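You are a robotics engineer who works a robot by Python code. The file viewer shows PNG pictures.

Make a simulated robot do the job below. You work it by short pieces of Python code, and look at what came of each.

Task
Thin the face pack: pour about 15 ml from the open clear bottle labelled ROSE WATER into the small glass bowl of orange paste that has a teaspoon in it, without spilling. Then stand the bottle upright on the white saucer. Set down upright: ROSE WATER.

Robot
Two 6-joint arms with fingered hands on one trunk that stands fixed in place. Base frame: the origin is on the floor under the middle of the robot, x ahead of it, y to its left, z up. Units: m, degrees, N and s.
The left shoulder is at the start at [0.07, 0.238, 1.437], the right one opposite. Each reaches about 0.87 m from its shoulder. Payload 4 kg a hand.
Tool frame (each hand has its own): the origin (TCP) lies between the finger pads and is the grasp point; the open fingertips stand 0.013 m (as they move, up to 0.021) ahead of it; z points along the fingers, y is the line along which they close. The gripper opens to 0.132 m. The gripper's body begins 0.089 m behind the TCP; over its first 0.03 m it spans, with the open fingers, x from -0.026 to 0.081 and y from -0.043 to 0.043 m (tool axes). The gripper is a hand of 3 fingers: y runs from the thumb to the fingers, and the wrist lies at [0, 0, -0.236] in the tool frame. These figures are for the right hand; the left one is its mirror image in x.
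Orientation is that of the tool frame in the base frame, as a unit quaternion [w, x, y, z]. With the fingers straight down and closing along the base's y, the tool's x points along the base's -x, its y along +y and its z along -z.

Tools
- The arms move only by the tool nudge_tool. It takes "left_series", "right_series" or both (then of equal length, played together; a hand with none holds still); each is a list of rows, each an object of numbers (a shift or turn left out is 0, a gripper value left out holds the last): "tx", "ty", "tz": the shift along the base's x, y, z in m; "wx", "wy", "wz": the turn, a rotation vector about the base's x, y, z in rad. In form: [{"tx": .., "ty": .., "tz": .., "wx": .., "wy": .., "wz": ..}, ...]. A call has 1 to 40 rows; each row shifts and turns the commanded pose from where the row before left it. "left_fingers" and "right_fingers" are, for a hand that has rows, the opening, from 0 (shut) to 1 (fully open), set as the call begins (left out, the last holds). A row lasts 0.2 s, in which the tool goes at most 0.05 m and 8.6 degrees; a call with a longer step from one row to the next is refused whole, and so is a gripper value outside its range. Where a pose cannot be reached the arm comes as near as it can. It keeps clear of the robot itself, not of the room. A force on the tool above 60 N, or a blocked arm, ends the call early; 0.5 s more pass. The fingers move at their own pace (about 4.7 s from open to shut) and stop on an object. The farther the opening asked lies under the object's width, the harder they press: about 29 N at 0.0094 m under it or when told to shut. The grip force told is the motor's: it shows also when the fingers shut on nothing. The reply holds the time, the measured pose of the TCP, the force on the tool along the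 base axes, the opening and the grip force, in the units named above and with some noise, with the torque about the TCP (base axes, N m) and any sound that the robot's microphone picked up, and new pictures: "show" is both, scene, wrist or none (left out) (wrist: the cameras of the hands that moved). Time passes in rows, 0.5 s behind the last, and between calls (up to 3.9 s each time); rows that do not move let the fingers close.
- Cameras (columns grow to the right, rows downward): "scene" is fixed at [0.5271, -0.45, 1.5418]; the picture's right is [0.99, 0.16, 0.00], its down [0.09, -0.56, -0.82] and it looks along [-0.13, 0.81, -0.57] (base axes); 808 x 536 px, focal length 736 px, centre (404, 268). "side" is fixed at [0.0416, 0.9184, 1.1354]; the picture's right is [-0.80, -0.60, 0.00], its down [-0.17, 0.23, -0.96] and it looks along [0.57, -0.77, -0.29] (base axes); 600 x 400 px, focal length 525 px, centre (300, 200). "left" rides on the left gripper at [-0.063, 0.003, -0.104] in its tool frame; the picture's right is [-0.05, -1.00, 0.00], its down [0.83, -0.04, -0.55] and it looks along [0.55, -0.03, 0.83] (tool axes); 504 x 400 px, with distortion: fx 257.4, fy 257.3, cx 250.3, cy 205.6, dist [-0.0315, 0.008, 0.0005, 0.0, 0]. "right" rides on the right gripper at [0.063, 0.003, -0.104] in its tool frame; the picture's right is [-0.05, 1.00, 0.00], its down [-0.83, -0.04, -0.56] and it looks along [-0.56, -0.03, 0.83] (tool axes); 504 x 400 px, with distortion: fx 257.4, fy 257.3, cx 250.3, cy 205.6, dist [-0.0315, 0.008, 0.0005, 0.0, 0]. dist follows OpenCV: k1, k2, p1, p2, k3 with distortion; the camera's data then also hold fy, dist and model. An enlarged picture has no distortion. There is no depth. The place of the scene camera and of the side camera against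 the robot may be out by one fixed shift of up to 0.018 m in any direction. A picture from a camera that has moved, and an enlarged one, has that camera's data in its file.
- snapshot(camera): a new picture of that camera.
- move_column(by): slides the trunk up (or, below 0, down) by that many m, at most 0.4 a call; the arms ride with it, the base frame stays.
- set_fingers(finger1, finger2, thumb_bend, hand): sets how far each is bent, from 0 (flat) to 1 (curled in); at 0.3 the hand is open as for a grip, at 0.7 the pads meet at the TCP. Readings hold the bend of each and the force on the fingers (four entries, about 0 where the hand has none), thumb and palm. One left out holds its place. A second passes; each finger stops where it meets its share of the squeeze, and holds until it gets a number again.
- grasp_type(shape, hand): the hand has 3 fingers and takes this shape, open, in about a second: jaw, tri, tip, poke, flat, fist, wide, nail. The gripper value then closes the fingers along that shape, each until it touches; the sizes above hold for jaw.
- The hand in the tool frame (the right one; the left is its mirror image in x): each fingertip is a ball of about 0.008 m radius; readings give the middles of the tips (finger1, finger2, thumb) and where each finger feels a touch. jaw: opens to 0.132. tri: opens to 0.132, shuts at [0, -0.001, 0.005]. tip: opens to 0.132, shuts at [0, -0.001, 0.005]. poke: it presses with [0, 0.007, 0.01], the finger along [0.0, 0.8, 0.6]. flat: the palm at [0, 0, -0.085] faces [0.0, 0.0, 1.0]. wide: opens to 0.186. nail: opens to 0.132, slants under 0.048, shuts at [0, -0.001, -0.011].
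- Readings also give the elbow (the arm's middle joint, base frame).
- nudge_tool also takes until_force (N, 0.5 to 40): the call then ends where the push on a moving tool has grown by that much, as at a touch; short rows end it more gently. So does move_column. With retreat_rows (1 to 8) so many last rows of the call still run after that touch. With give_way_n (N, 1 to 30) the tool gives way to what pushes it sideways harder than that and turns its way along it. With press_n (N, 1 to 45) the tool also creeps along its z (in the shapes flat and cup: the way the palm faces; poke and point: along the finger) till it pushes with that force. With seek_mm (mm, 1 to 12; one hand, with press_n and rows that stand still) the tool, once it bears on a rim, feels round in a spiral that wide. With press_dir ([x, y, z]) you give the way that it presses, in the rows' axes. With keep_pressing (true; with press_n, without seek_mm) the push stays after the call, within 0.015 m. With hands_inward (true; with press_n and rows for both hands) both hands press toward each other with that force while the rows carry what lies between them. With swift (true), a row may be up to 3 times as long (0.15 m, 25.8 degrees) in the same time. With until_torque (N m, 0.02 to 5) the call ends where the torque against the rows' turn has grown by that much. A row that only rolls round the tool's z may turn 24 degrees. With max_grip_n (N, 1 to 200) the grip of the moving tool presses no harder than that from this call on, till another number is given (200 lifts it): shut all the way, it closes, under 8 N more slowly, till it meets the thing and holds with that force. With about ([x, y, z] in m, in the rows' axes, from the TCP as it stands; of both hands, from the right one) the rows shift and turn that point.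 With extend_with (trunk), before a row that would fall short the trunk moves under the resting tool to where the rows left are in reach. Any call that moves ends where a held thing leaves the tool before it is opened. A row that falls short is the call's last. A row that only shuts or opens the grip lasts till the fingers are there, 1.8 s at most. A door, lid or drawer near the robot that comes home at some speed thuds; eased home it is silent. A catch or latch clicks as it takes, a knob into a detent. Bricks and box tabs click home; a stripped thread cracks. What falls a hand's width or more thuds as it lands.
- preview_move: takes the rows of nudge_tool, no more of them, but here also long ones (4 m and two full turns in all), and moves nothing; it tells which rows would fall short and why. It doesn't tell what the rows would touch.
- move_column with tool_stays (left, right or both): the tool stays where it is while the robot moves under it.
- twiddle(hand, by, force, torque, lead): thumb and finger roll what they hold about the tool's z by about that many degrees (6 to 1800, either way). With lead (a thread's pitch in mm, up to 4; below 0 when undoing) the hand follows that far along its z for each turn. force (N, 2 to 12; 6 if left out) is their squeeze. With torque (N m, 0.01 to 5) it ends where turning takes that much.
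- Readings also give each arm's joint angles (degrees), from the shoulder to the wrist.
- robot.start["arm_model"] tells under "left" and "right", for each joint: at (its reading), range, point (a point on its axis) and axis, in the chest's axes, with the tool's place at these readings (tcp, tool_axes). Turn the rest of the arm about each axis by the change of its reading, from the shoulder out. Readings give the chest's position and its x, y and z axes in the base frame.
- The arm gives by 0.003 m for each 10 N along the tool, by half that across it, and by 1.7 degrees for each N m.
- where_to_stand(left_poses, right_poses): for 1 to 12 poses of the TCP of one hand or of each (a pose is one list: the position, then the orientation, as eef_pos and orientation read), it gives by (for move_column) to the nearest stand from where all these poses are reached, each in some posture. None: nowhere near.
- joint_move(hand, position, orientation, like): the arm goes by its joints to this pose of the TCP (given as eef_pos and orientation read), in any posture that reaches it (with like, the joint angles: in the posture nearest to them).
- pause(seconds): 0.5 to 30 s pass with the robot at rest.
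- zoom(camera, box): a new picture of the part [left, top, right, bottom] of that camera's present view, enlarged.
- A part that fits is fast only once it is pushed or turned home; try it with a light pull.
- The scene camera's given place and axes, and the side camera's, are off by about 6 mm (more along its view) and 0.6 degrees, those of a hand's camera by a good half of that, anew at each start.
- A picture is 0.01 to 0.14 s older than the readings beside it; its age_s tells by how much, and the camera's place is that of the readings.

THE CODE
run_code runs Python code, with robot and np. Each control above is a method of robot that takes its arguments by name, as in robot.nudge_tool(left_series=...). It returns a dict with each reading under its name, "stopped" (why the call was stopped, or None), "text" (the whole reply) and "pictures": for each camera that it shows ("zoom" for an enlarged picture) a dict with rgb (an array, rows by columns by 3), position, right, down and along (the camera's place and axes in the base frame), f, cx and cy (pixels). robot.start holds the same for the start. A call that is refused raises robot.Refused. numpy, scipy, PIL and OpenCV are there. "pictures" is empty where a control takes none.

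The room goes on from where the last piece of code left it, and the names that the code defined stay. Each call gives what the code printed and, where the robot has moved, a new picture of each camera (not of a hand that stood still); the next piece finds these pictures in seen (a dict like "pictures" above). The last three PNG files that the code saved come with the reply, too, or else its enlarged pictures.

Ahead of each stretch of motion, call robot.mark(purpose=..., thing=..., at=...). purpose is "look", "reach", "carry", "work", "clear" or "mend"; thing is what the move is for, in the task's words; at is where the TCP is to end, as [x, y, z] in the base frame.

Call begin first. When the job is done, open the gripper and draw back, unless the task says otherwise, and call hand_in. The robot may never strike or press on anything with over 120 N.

Request:
begin()

```text
The code runs in /workdir/runs/start0.
time_s: 0.0
left_eef_pos: [0.4122, 0.4609, 1.0166]
left_orientation: [-0.001, 0.0, 1.0, -0.001]
left_ft_force: [-0.1, 0.4, -0.1]
left_moment: [0.04, -0.01, -0.02]
left_finger_gap: 0.1318
left_gripper_force: 0.0
left_shape: jaw
left_bend: [0.3, 0.3, 0.3]
left_finger forces: [0.0, 0.0, 0.0, 0.0, 0.1, 0.1]
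left_fingertips: [[-0.0129, 0.0735, 0.0042], [0.0123, 0.0731, 0.0046], [-0.0002, -0.0746, 0.0038]]
left_joint angles: [-1.8, 52.4, 0.0, 102.7, 52.7, -95.9, 100.1]
left_elbow: [0.0945, 0.4949, 1.2432]
right_eef_pos: [0.5438, -0.2365, 1.0303]
right_orientation: [-0.001, 0.0, 1.0, -0.001]
right_ft_force: [0.4, -0.9, 0.5]
right_moment: [0.01, -0.01, -0.02]
right_finger_gap: 0.1319
right_gripper_force: 0.1
right_shape: jaw
right_bend: [0.3, 0.3, 0.3]
right_finger forces: [0.0, 0.0, 0.0, 0.1, 0.0, 0.1]
right_fingertips: [[0.0124, 0.0742, 0.0052], [-0.0118, 0.0741, 0.0051], [-0.0003, -0.0748, 0.0044]]
right_joint angles: [27.0, 0.0, 0.0, 87.5, 0.0, -114.4, -90.0]
right_elbow: [0.2439, -0.2373, 1.1627]
trunk travel left (down, up): [-0.883, 0.057]
chest position: [0.0026, 0.0012, 1.4363]
chest axes: [[1.0, 0.0, -0.0023], [0.0, 1.0, -0.0009], [0.0023, 0.0009, 1.0]]
at 0 s; pictures: scene, right, left, side
```

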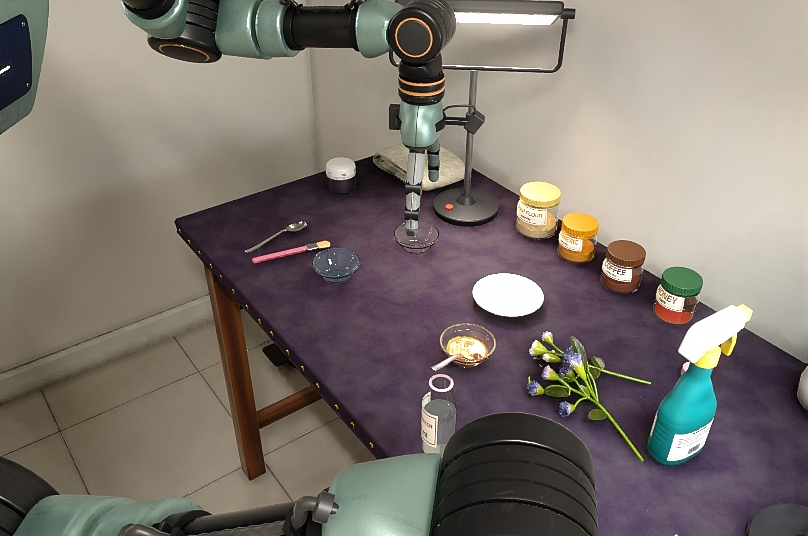

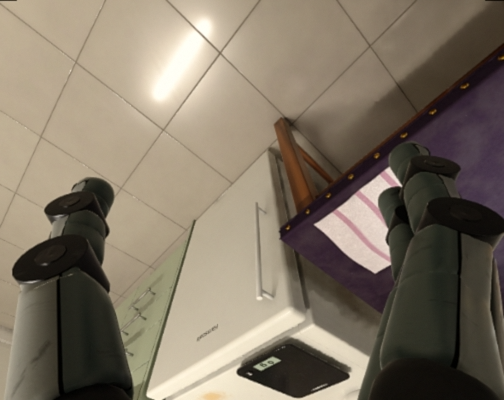

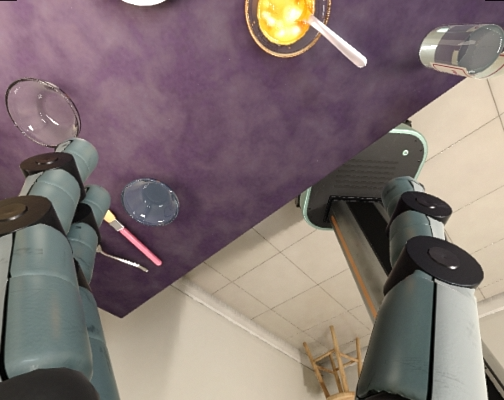

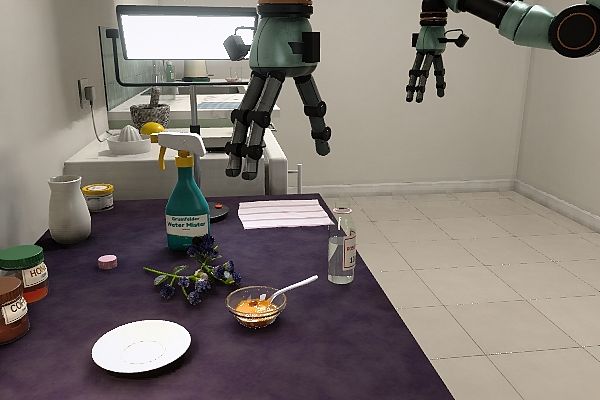

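```python
from PIL import Image
import cv2, json
print(robot.start.keys())
print(json.dumps(robot.start['arm_model'],default=lambda o:np.array(o).tolist()))
P0=robot.start['pictures']
for k,v in P0.items():
    print(k,{a:(b if a!='rgb' else b.shape) for a,b in v.items()})
z1=robot.zoom(camera='scene',box=[390,300,550,470])['pictures']['zoom']
z2=robot.zoom(camera='side',box=[300,190,390,300])['pictures']['zoom']
z3=robot.zoom(camera='side',box=[210,255,330,345])['pictures']['zoom']
for z in (z1,z2,z3): print({a:(b if a!='rgb' else b.shape) for a,b in z.items()})
```

```text
dict_keys(['stopped', 'text', 'time_s', 'left_eef_pos', 'left_orientation', 'left_ft_force', 'left_moment', 'left_finger_gap', 'left_gripper_force', 'left_shape', 'left_bend', 'left_finger forces', 'left_fingertips', 'left_joint angles', 'left_elbow', 'right_eef_pos', 'right_orientation', 'right_ft_force', 'right_moment', 'right_finger_gap', 'right_gripper_force', 'right_shape', 'right_bend', 'right_finger forces', 'right_fingertips', 'right_joint angles', 'right_elbow', 'trunk travel left (down, up)', 'chest position', 'chest axes', 'pictures', 'arm_model'])
{"left": {"at": [-1.8, 52.37, 0.0, 102.68, 52.73, -95.86, 100.06], "range": [[-66.0, 170.0], [-23.0, 147.0], [0.0, 0.0], [2.0, 144.0], [-164.0, 164.0], [-115.0, 115.0], [-172.0, 172.0]], "point": [[0.0667, 0.1665, 0.0007], [0.0667, 0.2363, 0.0008], [0.065, 0.3125, -0.0578], [0.0909, 0.4904, -0.1954], [0.1958, 0.4959, -0.2028], [0.4058, 0.4586, -0.1802], [0.406, 0.4587, -0.2352]], "axis": [[0.0, -1.0, -0.0009], [0.9996, 0.0, -0.0292], [0.0, 0.0, 0.0], [-0.0231, -0.6097, -0.7923], [-0.9791, 0.174, -0.1053], [-0.1748, -0.9846, -0.0015], [-0.0034, -0.0009, 1.0]], "slides": [false, false, false, false, false, false, false], "tcp": [0.4066, 0.4588, -0.4165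], "tool_axes": [[-1.0, 0.0001, -0.0034], [0.0001, 1.0, 0.0009], [0.0034, 0.0009, -1.0]]}, "right": {"at": [27.0, -0.02, 0.0, 87.51, -0.04, -114.42, -90.04], "range": [[-66.0, 170.0], [-23.0, 147.0], [0.0, 0.0], [2.0, 144.0], [-164.0, 164.0], [-115.0, 115.0], [-172.0, 172.0]], "point": [[0.0667, -0.1692, 0.0004], [0.0667, -0.239, 0.0004], [0.1105, -0.2389, -0.0852], [0.2395, -0.2387, -0.2713], [0.3437, -0.2387, -0.2564], [0.5387, -0.2387, -0.167], [0.5389, -0.2387, -0.222]], "axis": [[0.0, -1.0, -0.0009], [-0.89, 0.0004, -0.456], [0.0, 0.0, 0.0], [0.0002, -1.0, -0.0013], [0.909, -0.0004, 0.4168], [-0.0001, -1.0, -0.0006], [0.0037, 0.0006, -1.0]], "slides": [false, false, false, false, false, false, false], "tcp": [0.5396, -0.2386, -0.4033], "tool_axes": [[-1.0, -0.0006, -0.0037], [-0.0006, 1.0, 0.0006], [0.0037, 0.0006, -1.0]]}}
scene {'position': array([ 0.5271, -0.45  ,  1.5418]), 'right': array([0.9877, 0.1562, 0.    ]), 'down': array([ 0.0892, -0.5638, -0.8211]), 'along': array([-0.1283,  0.811 , -0.5708]), 'f': 736.3, 'cx': 404.0, 'cy': 268.0, 'age_s': 0.088, 'rgb': (536, 808, 3)}
right {'position': array([ 0.4812, -0.2338,  1.1348]), 'right': array([ 0.0512,  0.9987, -0.0015]), 'down': array([ 0.8312, -0.0417,  0.5544]), 'along': array([ 0.5536, -0.0296, -0.8323]), 'f': 257.4, 'cx': 250.3, 'cy': 205.6, 'fy': 257.3, 'dist': array([-0.0315,  0.008 ,  0.0005,  0.    ,  0.    ]), 'model': 'radial', 'age_s': 0.073, 'rgb': (400, 504, 3)}
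left {'position': array([0.475 , 0.4642, 1.1209]), 'right': array([ 0.052 , -0.9987,  0.    ]), 'down': array([-0.8301, -0.0432,  0.5561]), 'along': array([-0.5553, -0.029 , -0.8312]), 'f': 257.4, 'cx': 250.3, 'cy': 205.6, 'fy': 257.3, 'dist': array([-0.0315,  0.008 ,  0.0005,  0.    ,  0.    ]), 'model': 'radial', 'age_s': 0.081, 'rgb': (400, 504, 3)}
side {'position': array([0.0416, 0.9184, 1.1354]), 'right': array([-0.8012, -0.5984,  0.    ]), 'down': array([-0.1729,  0.2315, -0.9573]), 'along': array([ 0.5729, -0.767 , -0.289 ]), 'f': 525.3, 'cx': 300.0, 'cy': 200.0, 'age_s': 0.088, 'rgb': (400, 600, 3)}
{'position': array([ 0.5271, -0.45  ,  1.5418]), 'right': array([0.9877, 0.1562, 0.    ]), 'down': array([ 0.0892, -0.5638, -0.8211]), 'along': array([-0.1283,  0.811 , -0.5708]), 'f': 2321.6, 'cx': 195.9, 'cy': -100.9, 'age_s': 0.088, 'rgb': (536, 808, 3)}
{'position': array([0.0416, 0.9184, 1.1354]), 'right': array([-0.8012, -0.5984,  0.    ]), 'down': array([-0.1729,  0.2315, -0.9573]), 'along': array([ 0.5729, -0.767 , -0.289 ]), 'f': 1910.2, 'cx': 136.4, 'cy': 36.4, 'age_s': 0.088, 'rgb': (400, 600, 3)}
{'position': array([0.0416, 0.9184, 1.1354]), 'right': array([-0.8012, -0.5984,  0.    ]), 'down': array([-0.1729,  0.2315, -0.9573]), 'along': array([ 0.5729, -0.767 , -0.289 ]), 'f': 2334.7, 'cx': 433.3, 'cy': -244.4, 'age_s': 0.088, 'rgb': (400, 600, 3)}
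at 0 s; pictures: 002_zoom.png, 003_zoom.png, 004_zoom.png
```

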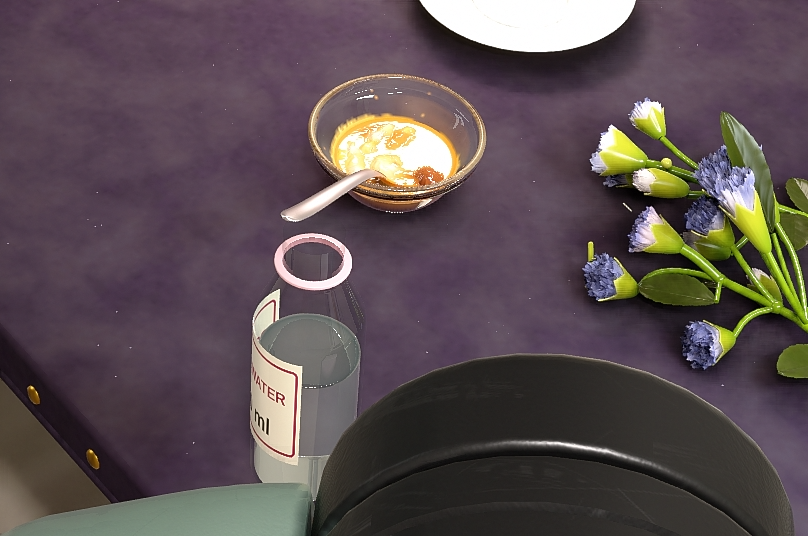

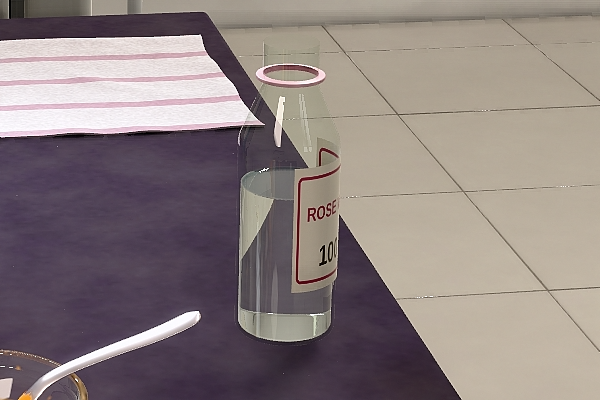

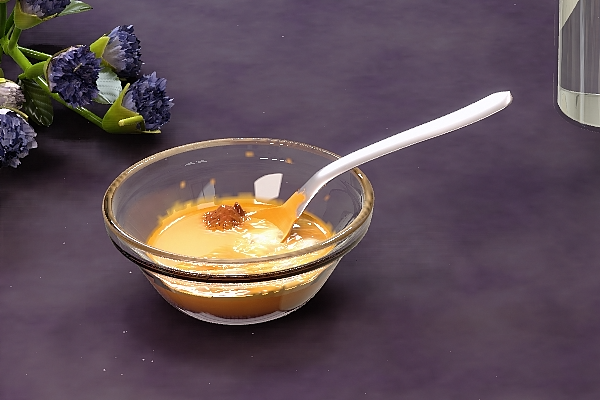

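```python
Z={}
Z['sb']=robot.zoom(camera='side',box=[295,195,395,262])['pictures']['zoom']
Z['sb2']=robot.zoom(camera='side',box=[295,225,395,292])['pictures']['zoom']
Z['cb']=robot.zoom(camera='scene',box=[372,355,507,445])['pictures']['zoom']
def up(z,name,s=2,box=None,gam=1.0):
    a=z['rgb']
    if box: a=a[box[1]:box[3],box[0]:box[2]]
    a=(255*(a/255.)**gam).astype(np.uint8)
    Image.fromarray(cv2.resize(a,None,fx=s,fy=s,interpolation=cv2.INTER_CUBIC)).save(name)
up(Z['sb'],'a.png',2);up(Z['sb2'],'b.png',2);up(Z['cb'],'c.png',2,box=[200,0,640,536],gam=0.7)
for z in Z.values(): print({a:(b if a!='rgb' else b.shape) for a,b in z.items()})
```

```text
{'position': array([0.0416, 0.9184, 1.1354]), 'right': array([-0.8012, -0.5984,  0.    ]), 'down': array([-0.1729,  0.2315, -0.9573]), 'along': array([ 0.5729, -0.767 , -0.289 ]), 'f': 3136.2, 'cx': 31.3, 'cy': 29.9, 'age_s': 0.088, 'rgb': (400, 600, 3)}
{'position': array([0.0416, 0.9184, 1.1354]), 'right': array([-0.8012, -0.5984,  0.    ]), 'down': array([-0.1729,  0.2315, -0.9573]), 'along': array([ 0.5729, -0.767 , -0.289 ]), 'f': 3136.2, 'cx': 31.3, 'cy': -149.3, 'age_s': 0.088, 'rgb': (400, 600, 3)}
{'position': array([ 0.5271, -0.45  ,  1.5418]), 'right': array([0.9877, 0.1562, 0.    ]), 'down': array([ 0.0892, -0.5638, -0.8211]), 'along': array([-0.1283,  0.811 , -0.5708]), 'f': 4385.2, 'cx': 192.6, 'cy': -518.1, 'age_s': 0.088, 'rgb': (536, 808, 3)}
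at 0 s; pictures: a.png, b.png, c.png
```

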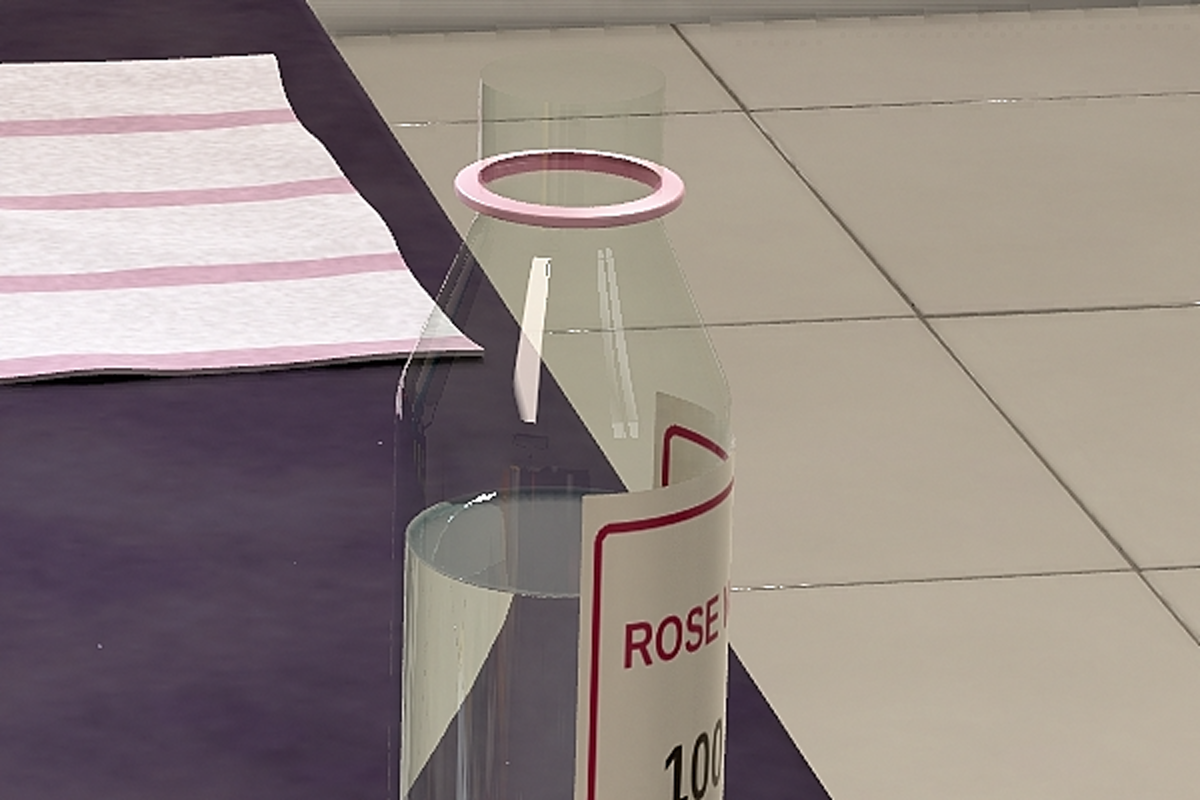

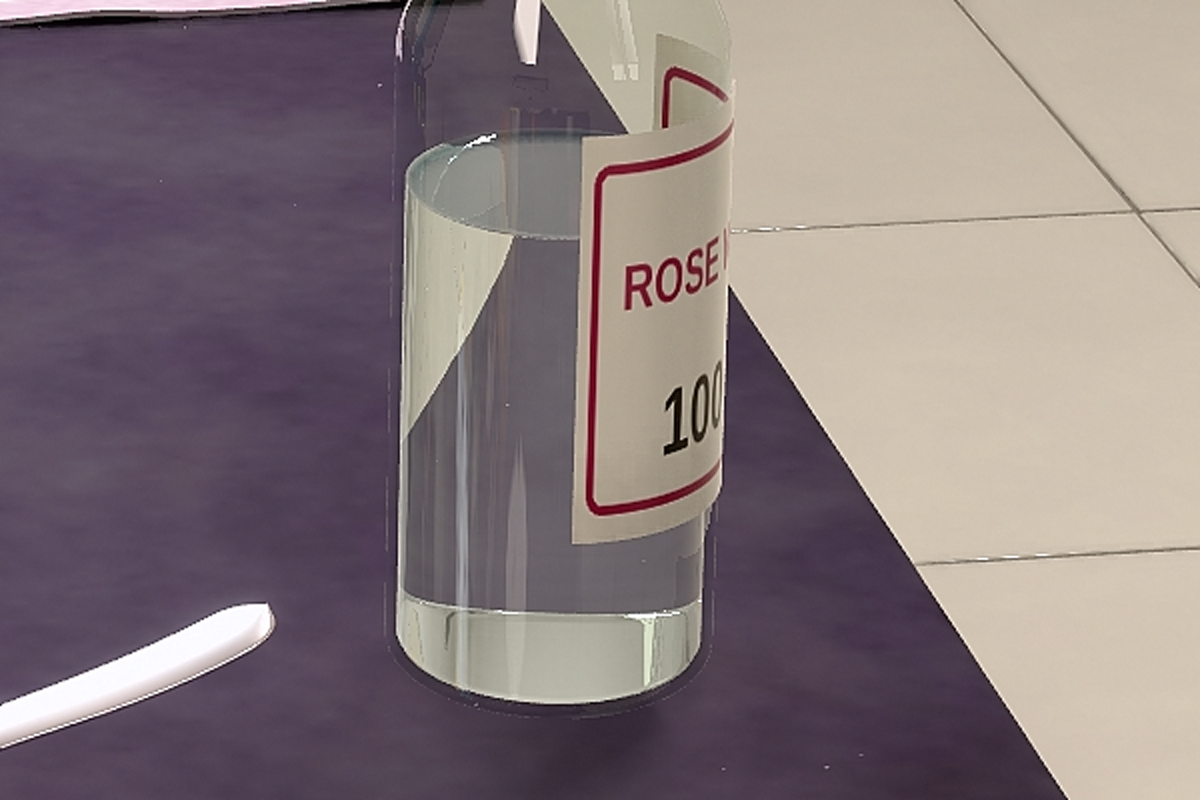

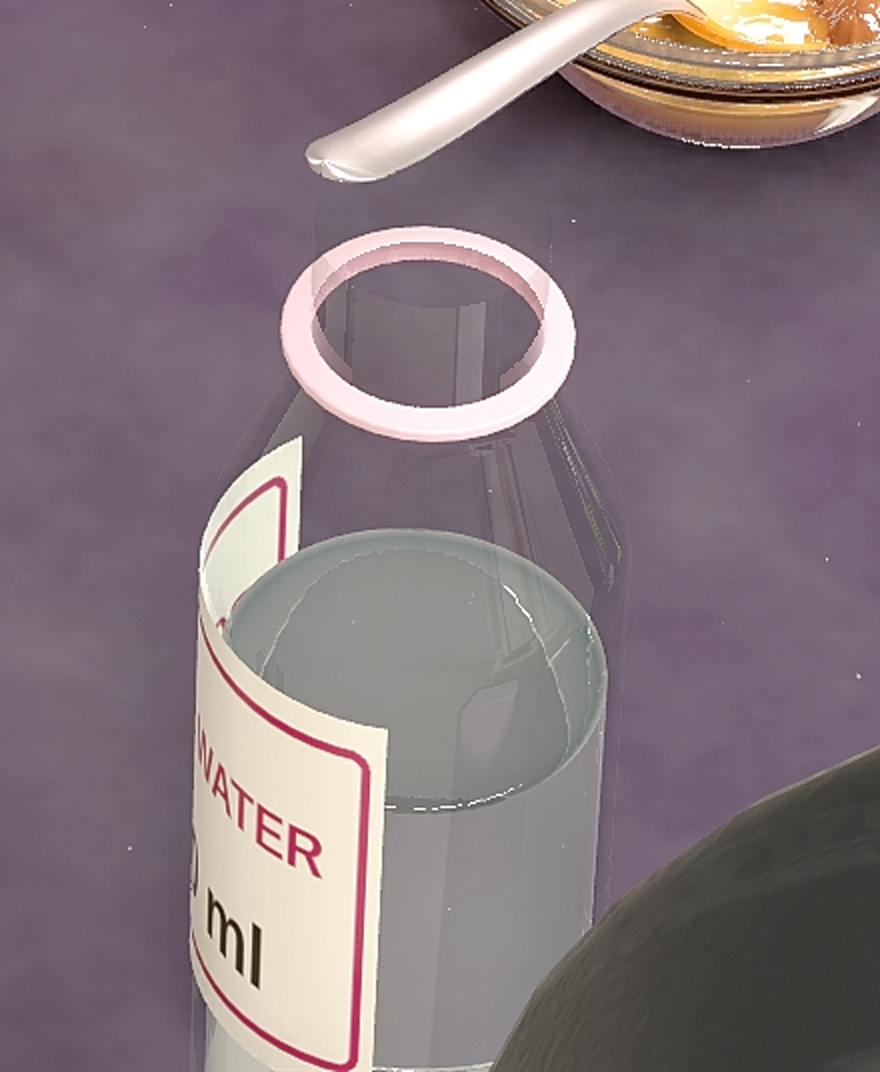

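```python
from scipy.spatial.transform import Rotation as Rot
from scipy.optimize import least_squares
def ray(c,u,v):
    if 'dist' in c:
        K=np.array([[c['f'],0,c['cx']],[0,c['fy'],c['cy']],[0,0,1]])
        x,y=cv2.undistortPoints(np.array([[[u,v]]],float),K,np.array(c['dist'],float))[0,0]
    else:
        x=(u-c['cx'])/c['f'];y=(v-c['cy'])/c['f']
    d=c['along']+x*c['right']+y*c['down']
    return np.array(c['position']),d/np.linalg.norm(d)
def proj(c,p):
    p=np.atleast_2d(p)-c['position']
    x=p@c['right']/(p@c['along']);y=p@c['down']/(p@c['along'])
    if 'dist' in c:
        k=c['dist'];r2=x*x+y*y;f=1+k[0]*r2+k[1]*r2*r2
        x,y=x*f+2*k[2]*x*y+k[3]*(r2+2*x*x),y*f+k[2]*(r2+2*y*y)+2*k[3]*x*y
    return np.c_[c['cx']+c['f']*x,c['cy']+c['f']*y]
def tri(*rs):
    A=np.zeros((3,3));b=np.zeros(3)
    for o,d in rs:
        M=np.eye(3)-np.outer(d,d);A+=M;b+=M@o
    p=np.linalg.solve(A,b)
    return p,[round(float(np.linalg.norm(np.cross(p-o,d))),4) for o,d in rs]
def onz(r,z): o,d=r; return o+d*(z-o[2])/d[2]
np.set_printoptions(precision=4,suppress=True,linewidth=160)
print('ring',tri(ray(Z['sb'],285,93.5),ray(Z['cb'],200+214,166)))
print('level',tri(ray(Z['sb'],281,271),ray(Z['cb'],200+206,336)))
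print('spoon tip',tri(ray(Z['sb2'],133,308),ray(Z['cb'],200+162,82),ray(P0['left'],364,64)))
print('bowl rim',tri(ray(z3,238,206),ray(z1,397,135)))
print('saucer',tri(ray(P0['side'],142,345),ray(P0['scene'],508,294)))
Z['lb']=robot.zoom(camera='left',box=[400,0,504,90])['pictures']['zoom']
Z['lw']=robot.zoom(camera='left',box=[235,0,385,100])['pictures']['zoom']
Z['ss']=robot.zoom(camera='side',box=[80,305,200,385])['pictures']['zoom']
```

```text
ring (array([0.4644, 0.2423, 0.8785]), [0.0018, 0.0018])
level (array([0.4644, 0.2416, 0.8277]), [0.0015, 0.0015])
spoon tip (array([0.4478, 0.3403, 0.8076]), [0.0052, 0.0054, 0.0085])
bowl rim (array([0.4865, 0.4286, 0.7907]), [0.0025, 0.0025])
saucer (array([0.5424, 0.5802, 0.7783]), [0.0041, 0.0041])
at 0 s; pictures: 008_zoom.png, 009_zoom.png, 010_zoom.png
```

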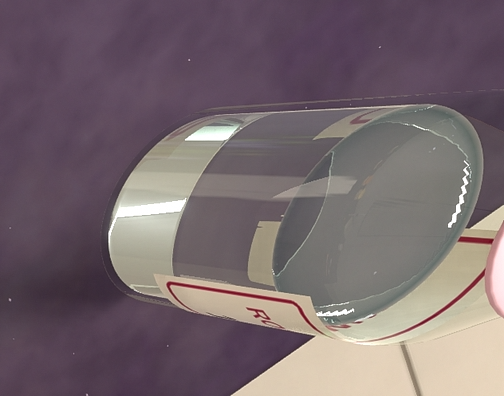

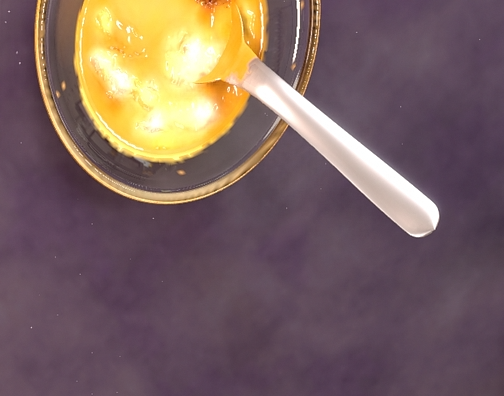

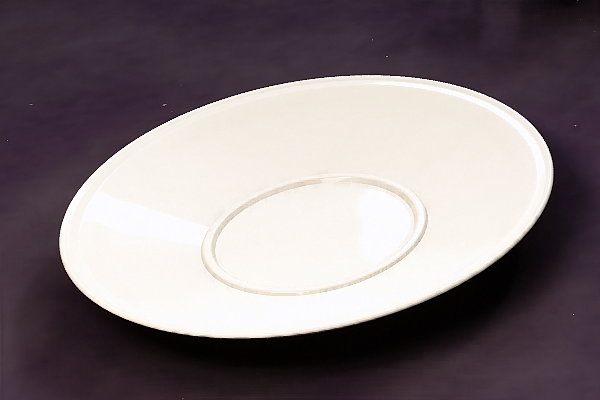

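```python
def Rq(q): return Rot.from_quat([q[1],q[2],q[3],q[0]]).as_matrix()
def qR(R): q=Rot.from_matrix(R).as_quat(); return [q[3],q[0],q[1],q[2]]
def tips(s,h): return np.array(s[h+'_eef_pos'])+np.array(s[h+'_fingertips'])@Rq(s[h+'_orientation']).T
s0=robot.start
Z['slt']=robot.zoom(camera='side',box=[210,105,345,195])['pictures']['zoom']
Z['srt']=robot.zoom(camera='side',box=[380,50,480,117])['pictures']['zoom']
Z['clt']=robot.zoom(camera='scene',box=[350,150,485,240])['pictures']['zoom']
def over(z,name,pts=[],curves=[],balls=[],s=2,gam=1,box=None):
    a=(255*(z['rgb']/255.)**gam).astype(np.uint8)
    a=cv2.resize(a,None,fx=s,fy=s,interpolation=cv2.INTER_CUBIC).copy()
    for p in pts:
        u=proj(z,p)[0]*s; cv2.drawMarker(a,(int(round(u[0])),int(round(u[1]))),(255,0,0),cv2.MARKER_CROSS,12,1)
    for p,r in balls:
        u=proj(z,p)[0]*s; rr=r*z['f']*s/((p-z['position'])@z['along']); cv2.circle(a,(int(round(u[0])),int(round(u[1]))),int(rr),(0,255,0),1)
    for c in curves:
        u=proj(z,c)*s
        for q in u: cv2.circle(a,(int(round(q[0])),int(round(q[1]))),1,(255,0,0),-1)
    if box: a=a[box[1]*s:box[3]*s,box[0]*s:box[2]*s]
    Image.fromarray(a).save(name)
for k,h,n in (('slt','left','a'),('srt','right','b'),('clt','left','c')):
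    T=tips(s0,h); over(Z[k],n+'.png',pts=T,balls=[(t,0.008) for t in T],gam=0.7); print(k,proj(Z[k],T)*2)
```

```text
slt [[142.1577 527.716 ]
 [302.9809 559.4974]
 [951.8694 345.5956]]
srt [[445.1257 531.7004]
 [323.343  523.7684]
 [703.3047 465.2682]]
clt [[1064.6357  387.6307]
 [ 867.5145  376.8335]
 [ 800.0034  986.8896]]
at 0 s; pictures: a.png, b.png, c.png
```

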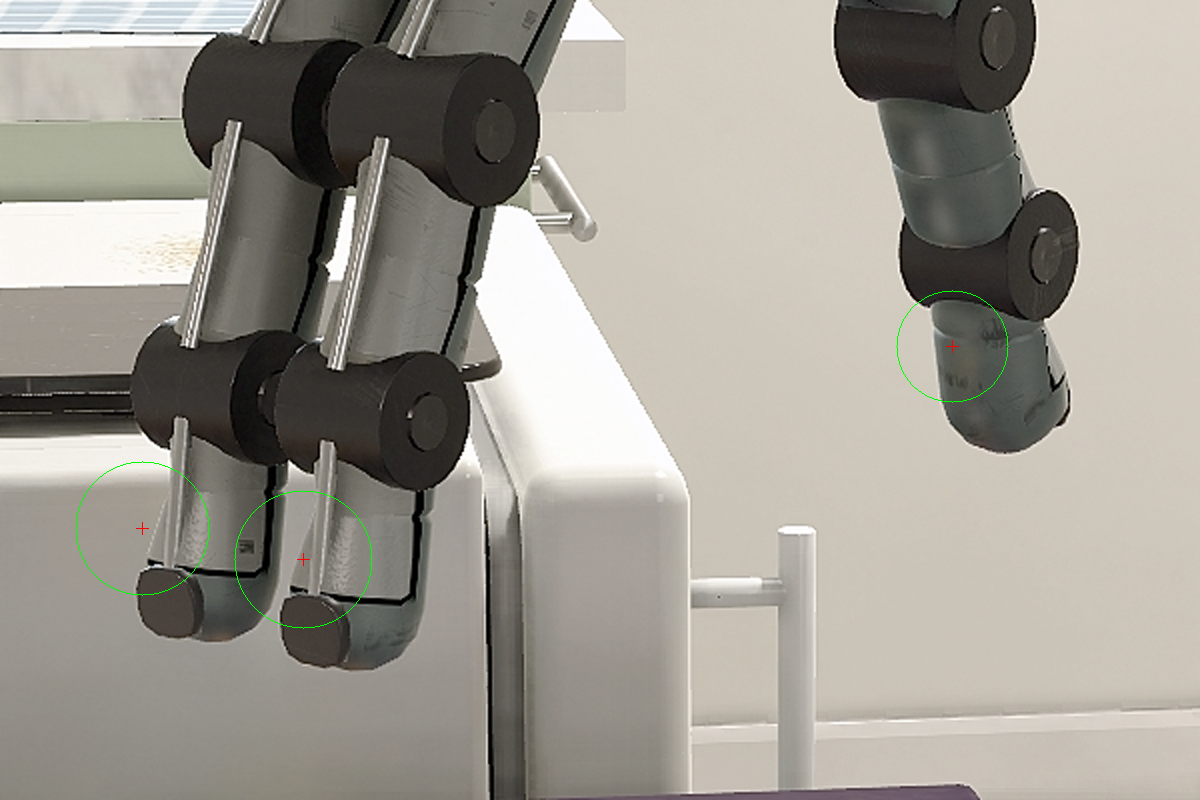

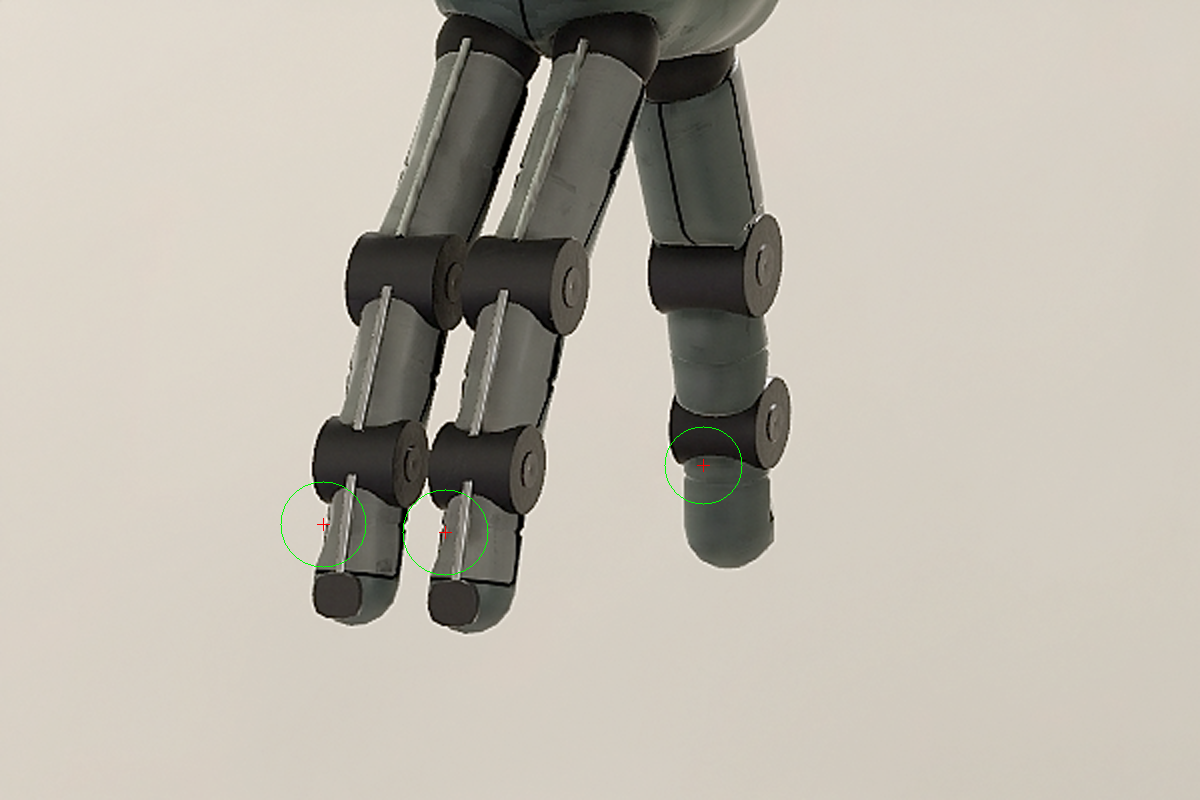

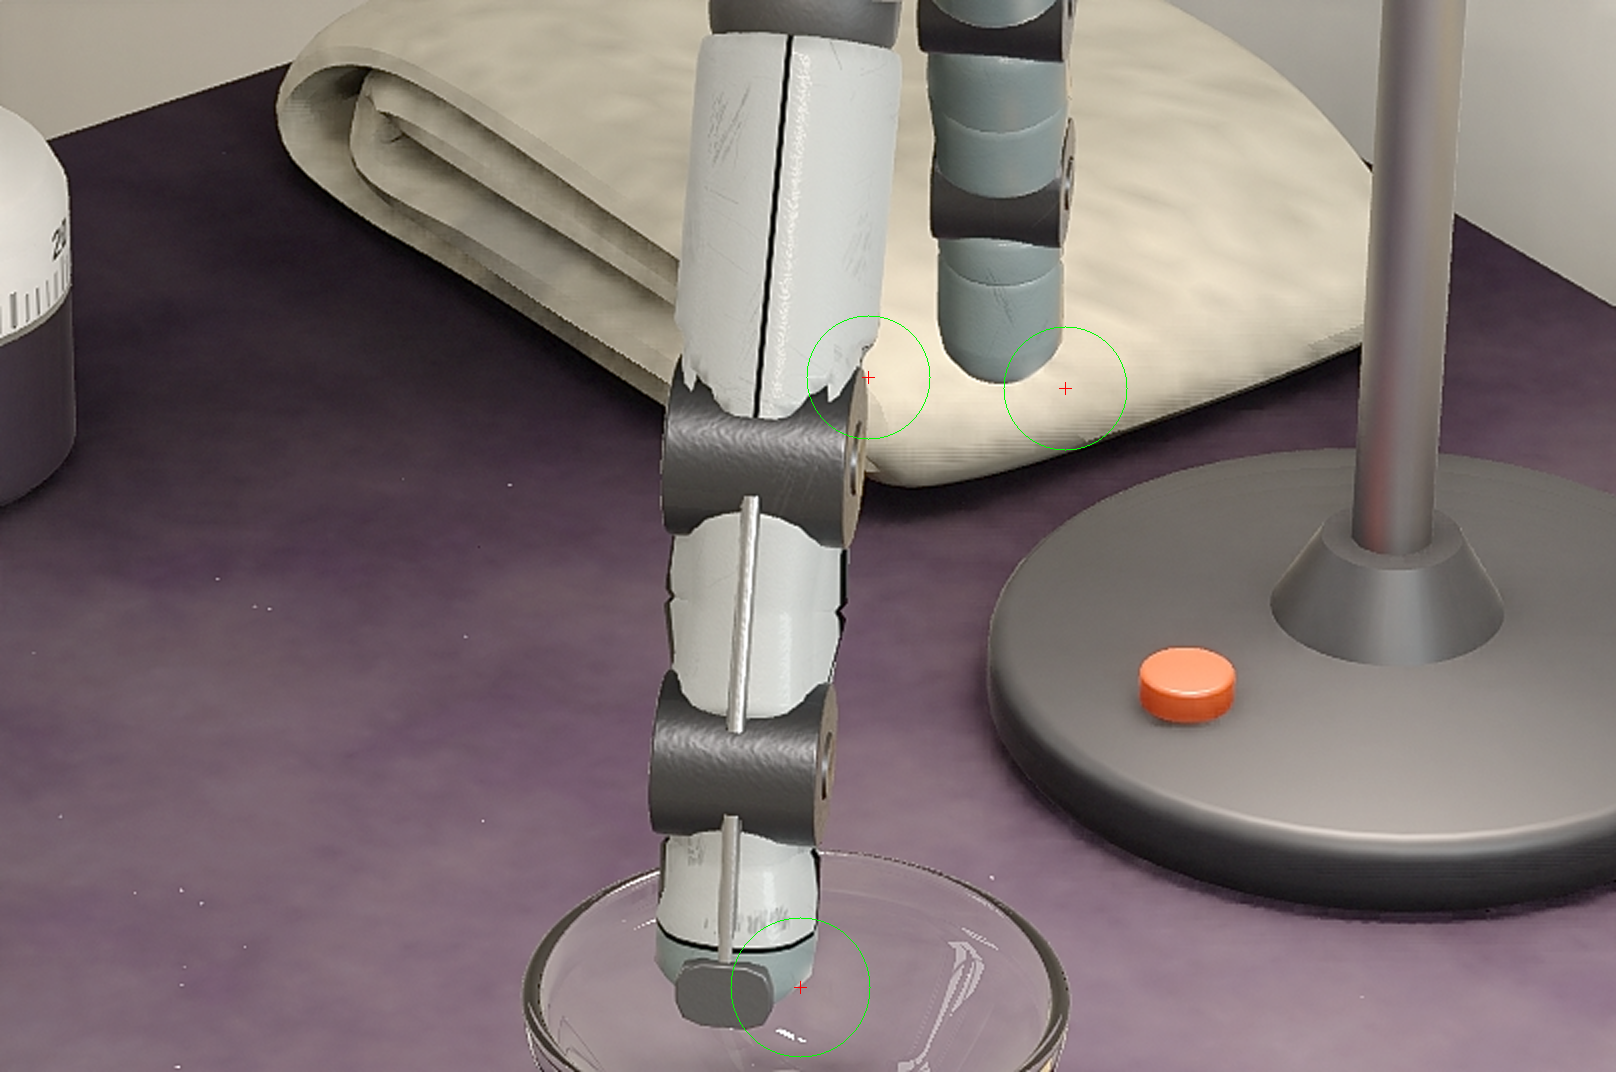

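```python
Z['cs']=robot.zoom(camera='scene',box=[425,265,590,375])['pictures']['zoom']
Z['cc']=robot.zoom(camera='scene',box=[160,175,370,315])['pictures']['zoom']
Z['lc']=robot.zoom(camera='left',box=[60,170,250,330])['pictures']['zoom']
Z['rc']=robot.zoom(camera='right',box=[260,150,420,280])['pictures']['zoom']
Z['ls']=robot.zoom(camera='left',box=[100,0,190,60])['pictures']['zoom']
up(Z['cs'],'a.png',2);up(Z['cc'],'b.png',2)
Image.fromarray(np.hstack([Z['lc']['rgb'],Z['rc']['rgb'],Z['ls']['rgb']])).save('c.png')
```

```text
at 0 s; pictures: a.png, b.png, c.png
```

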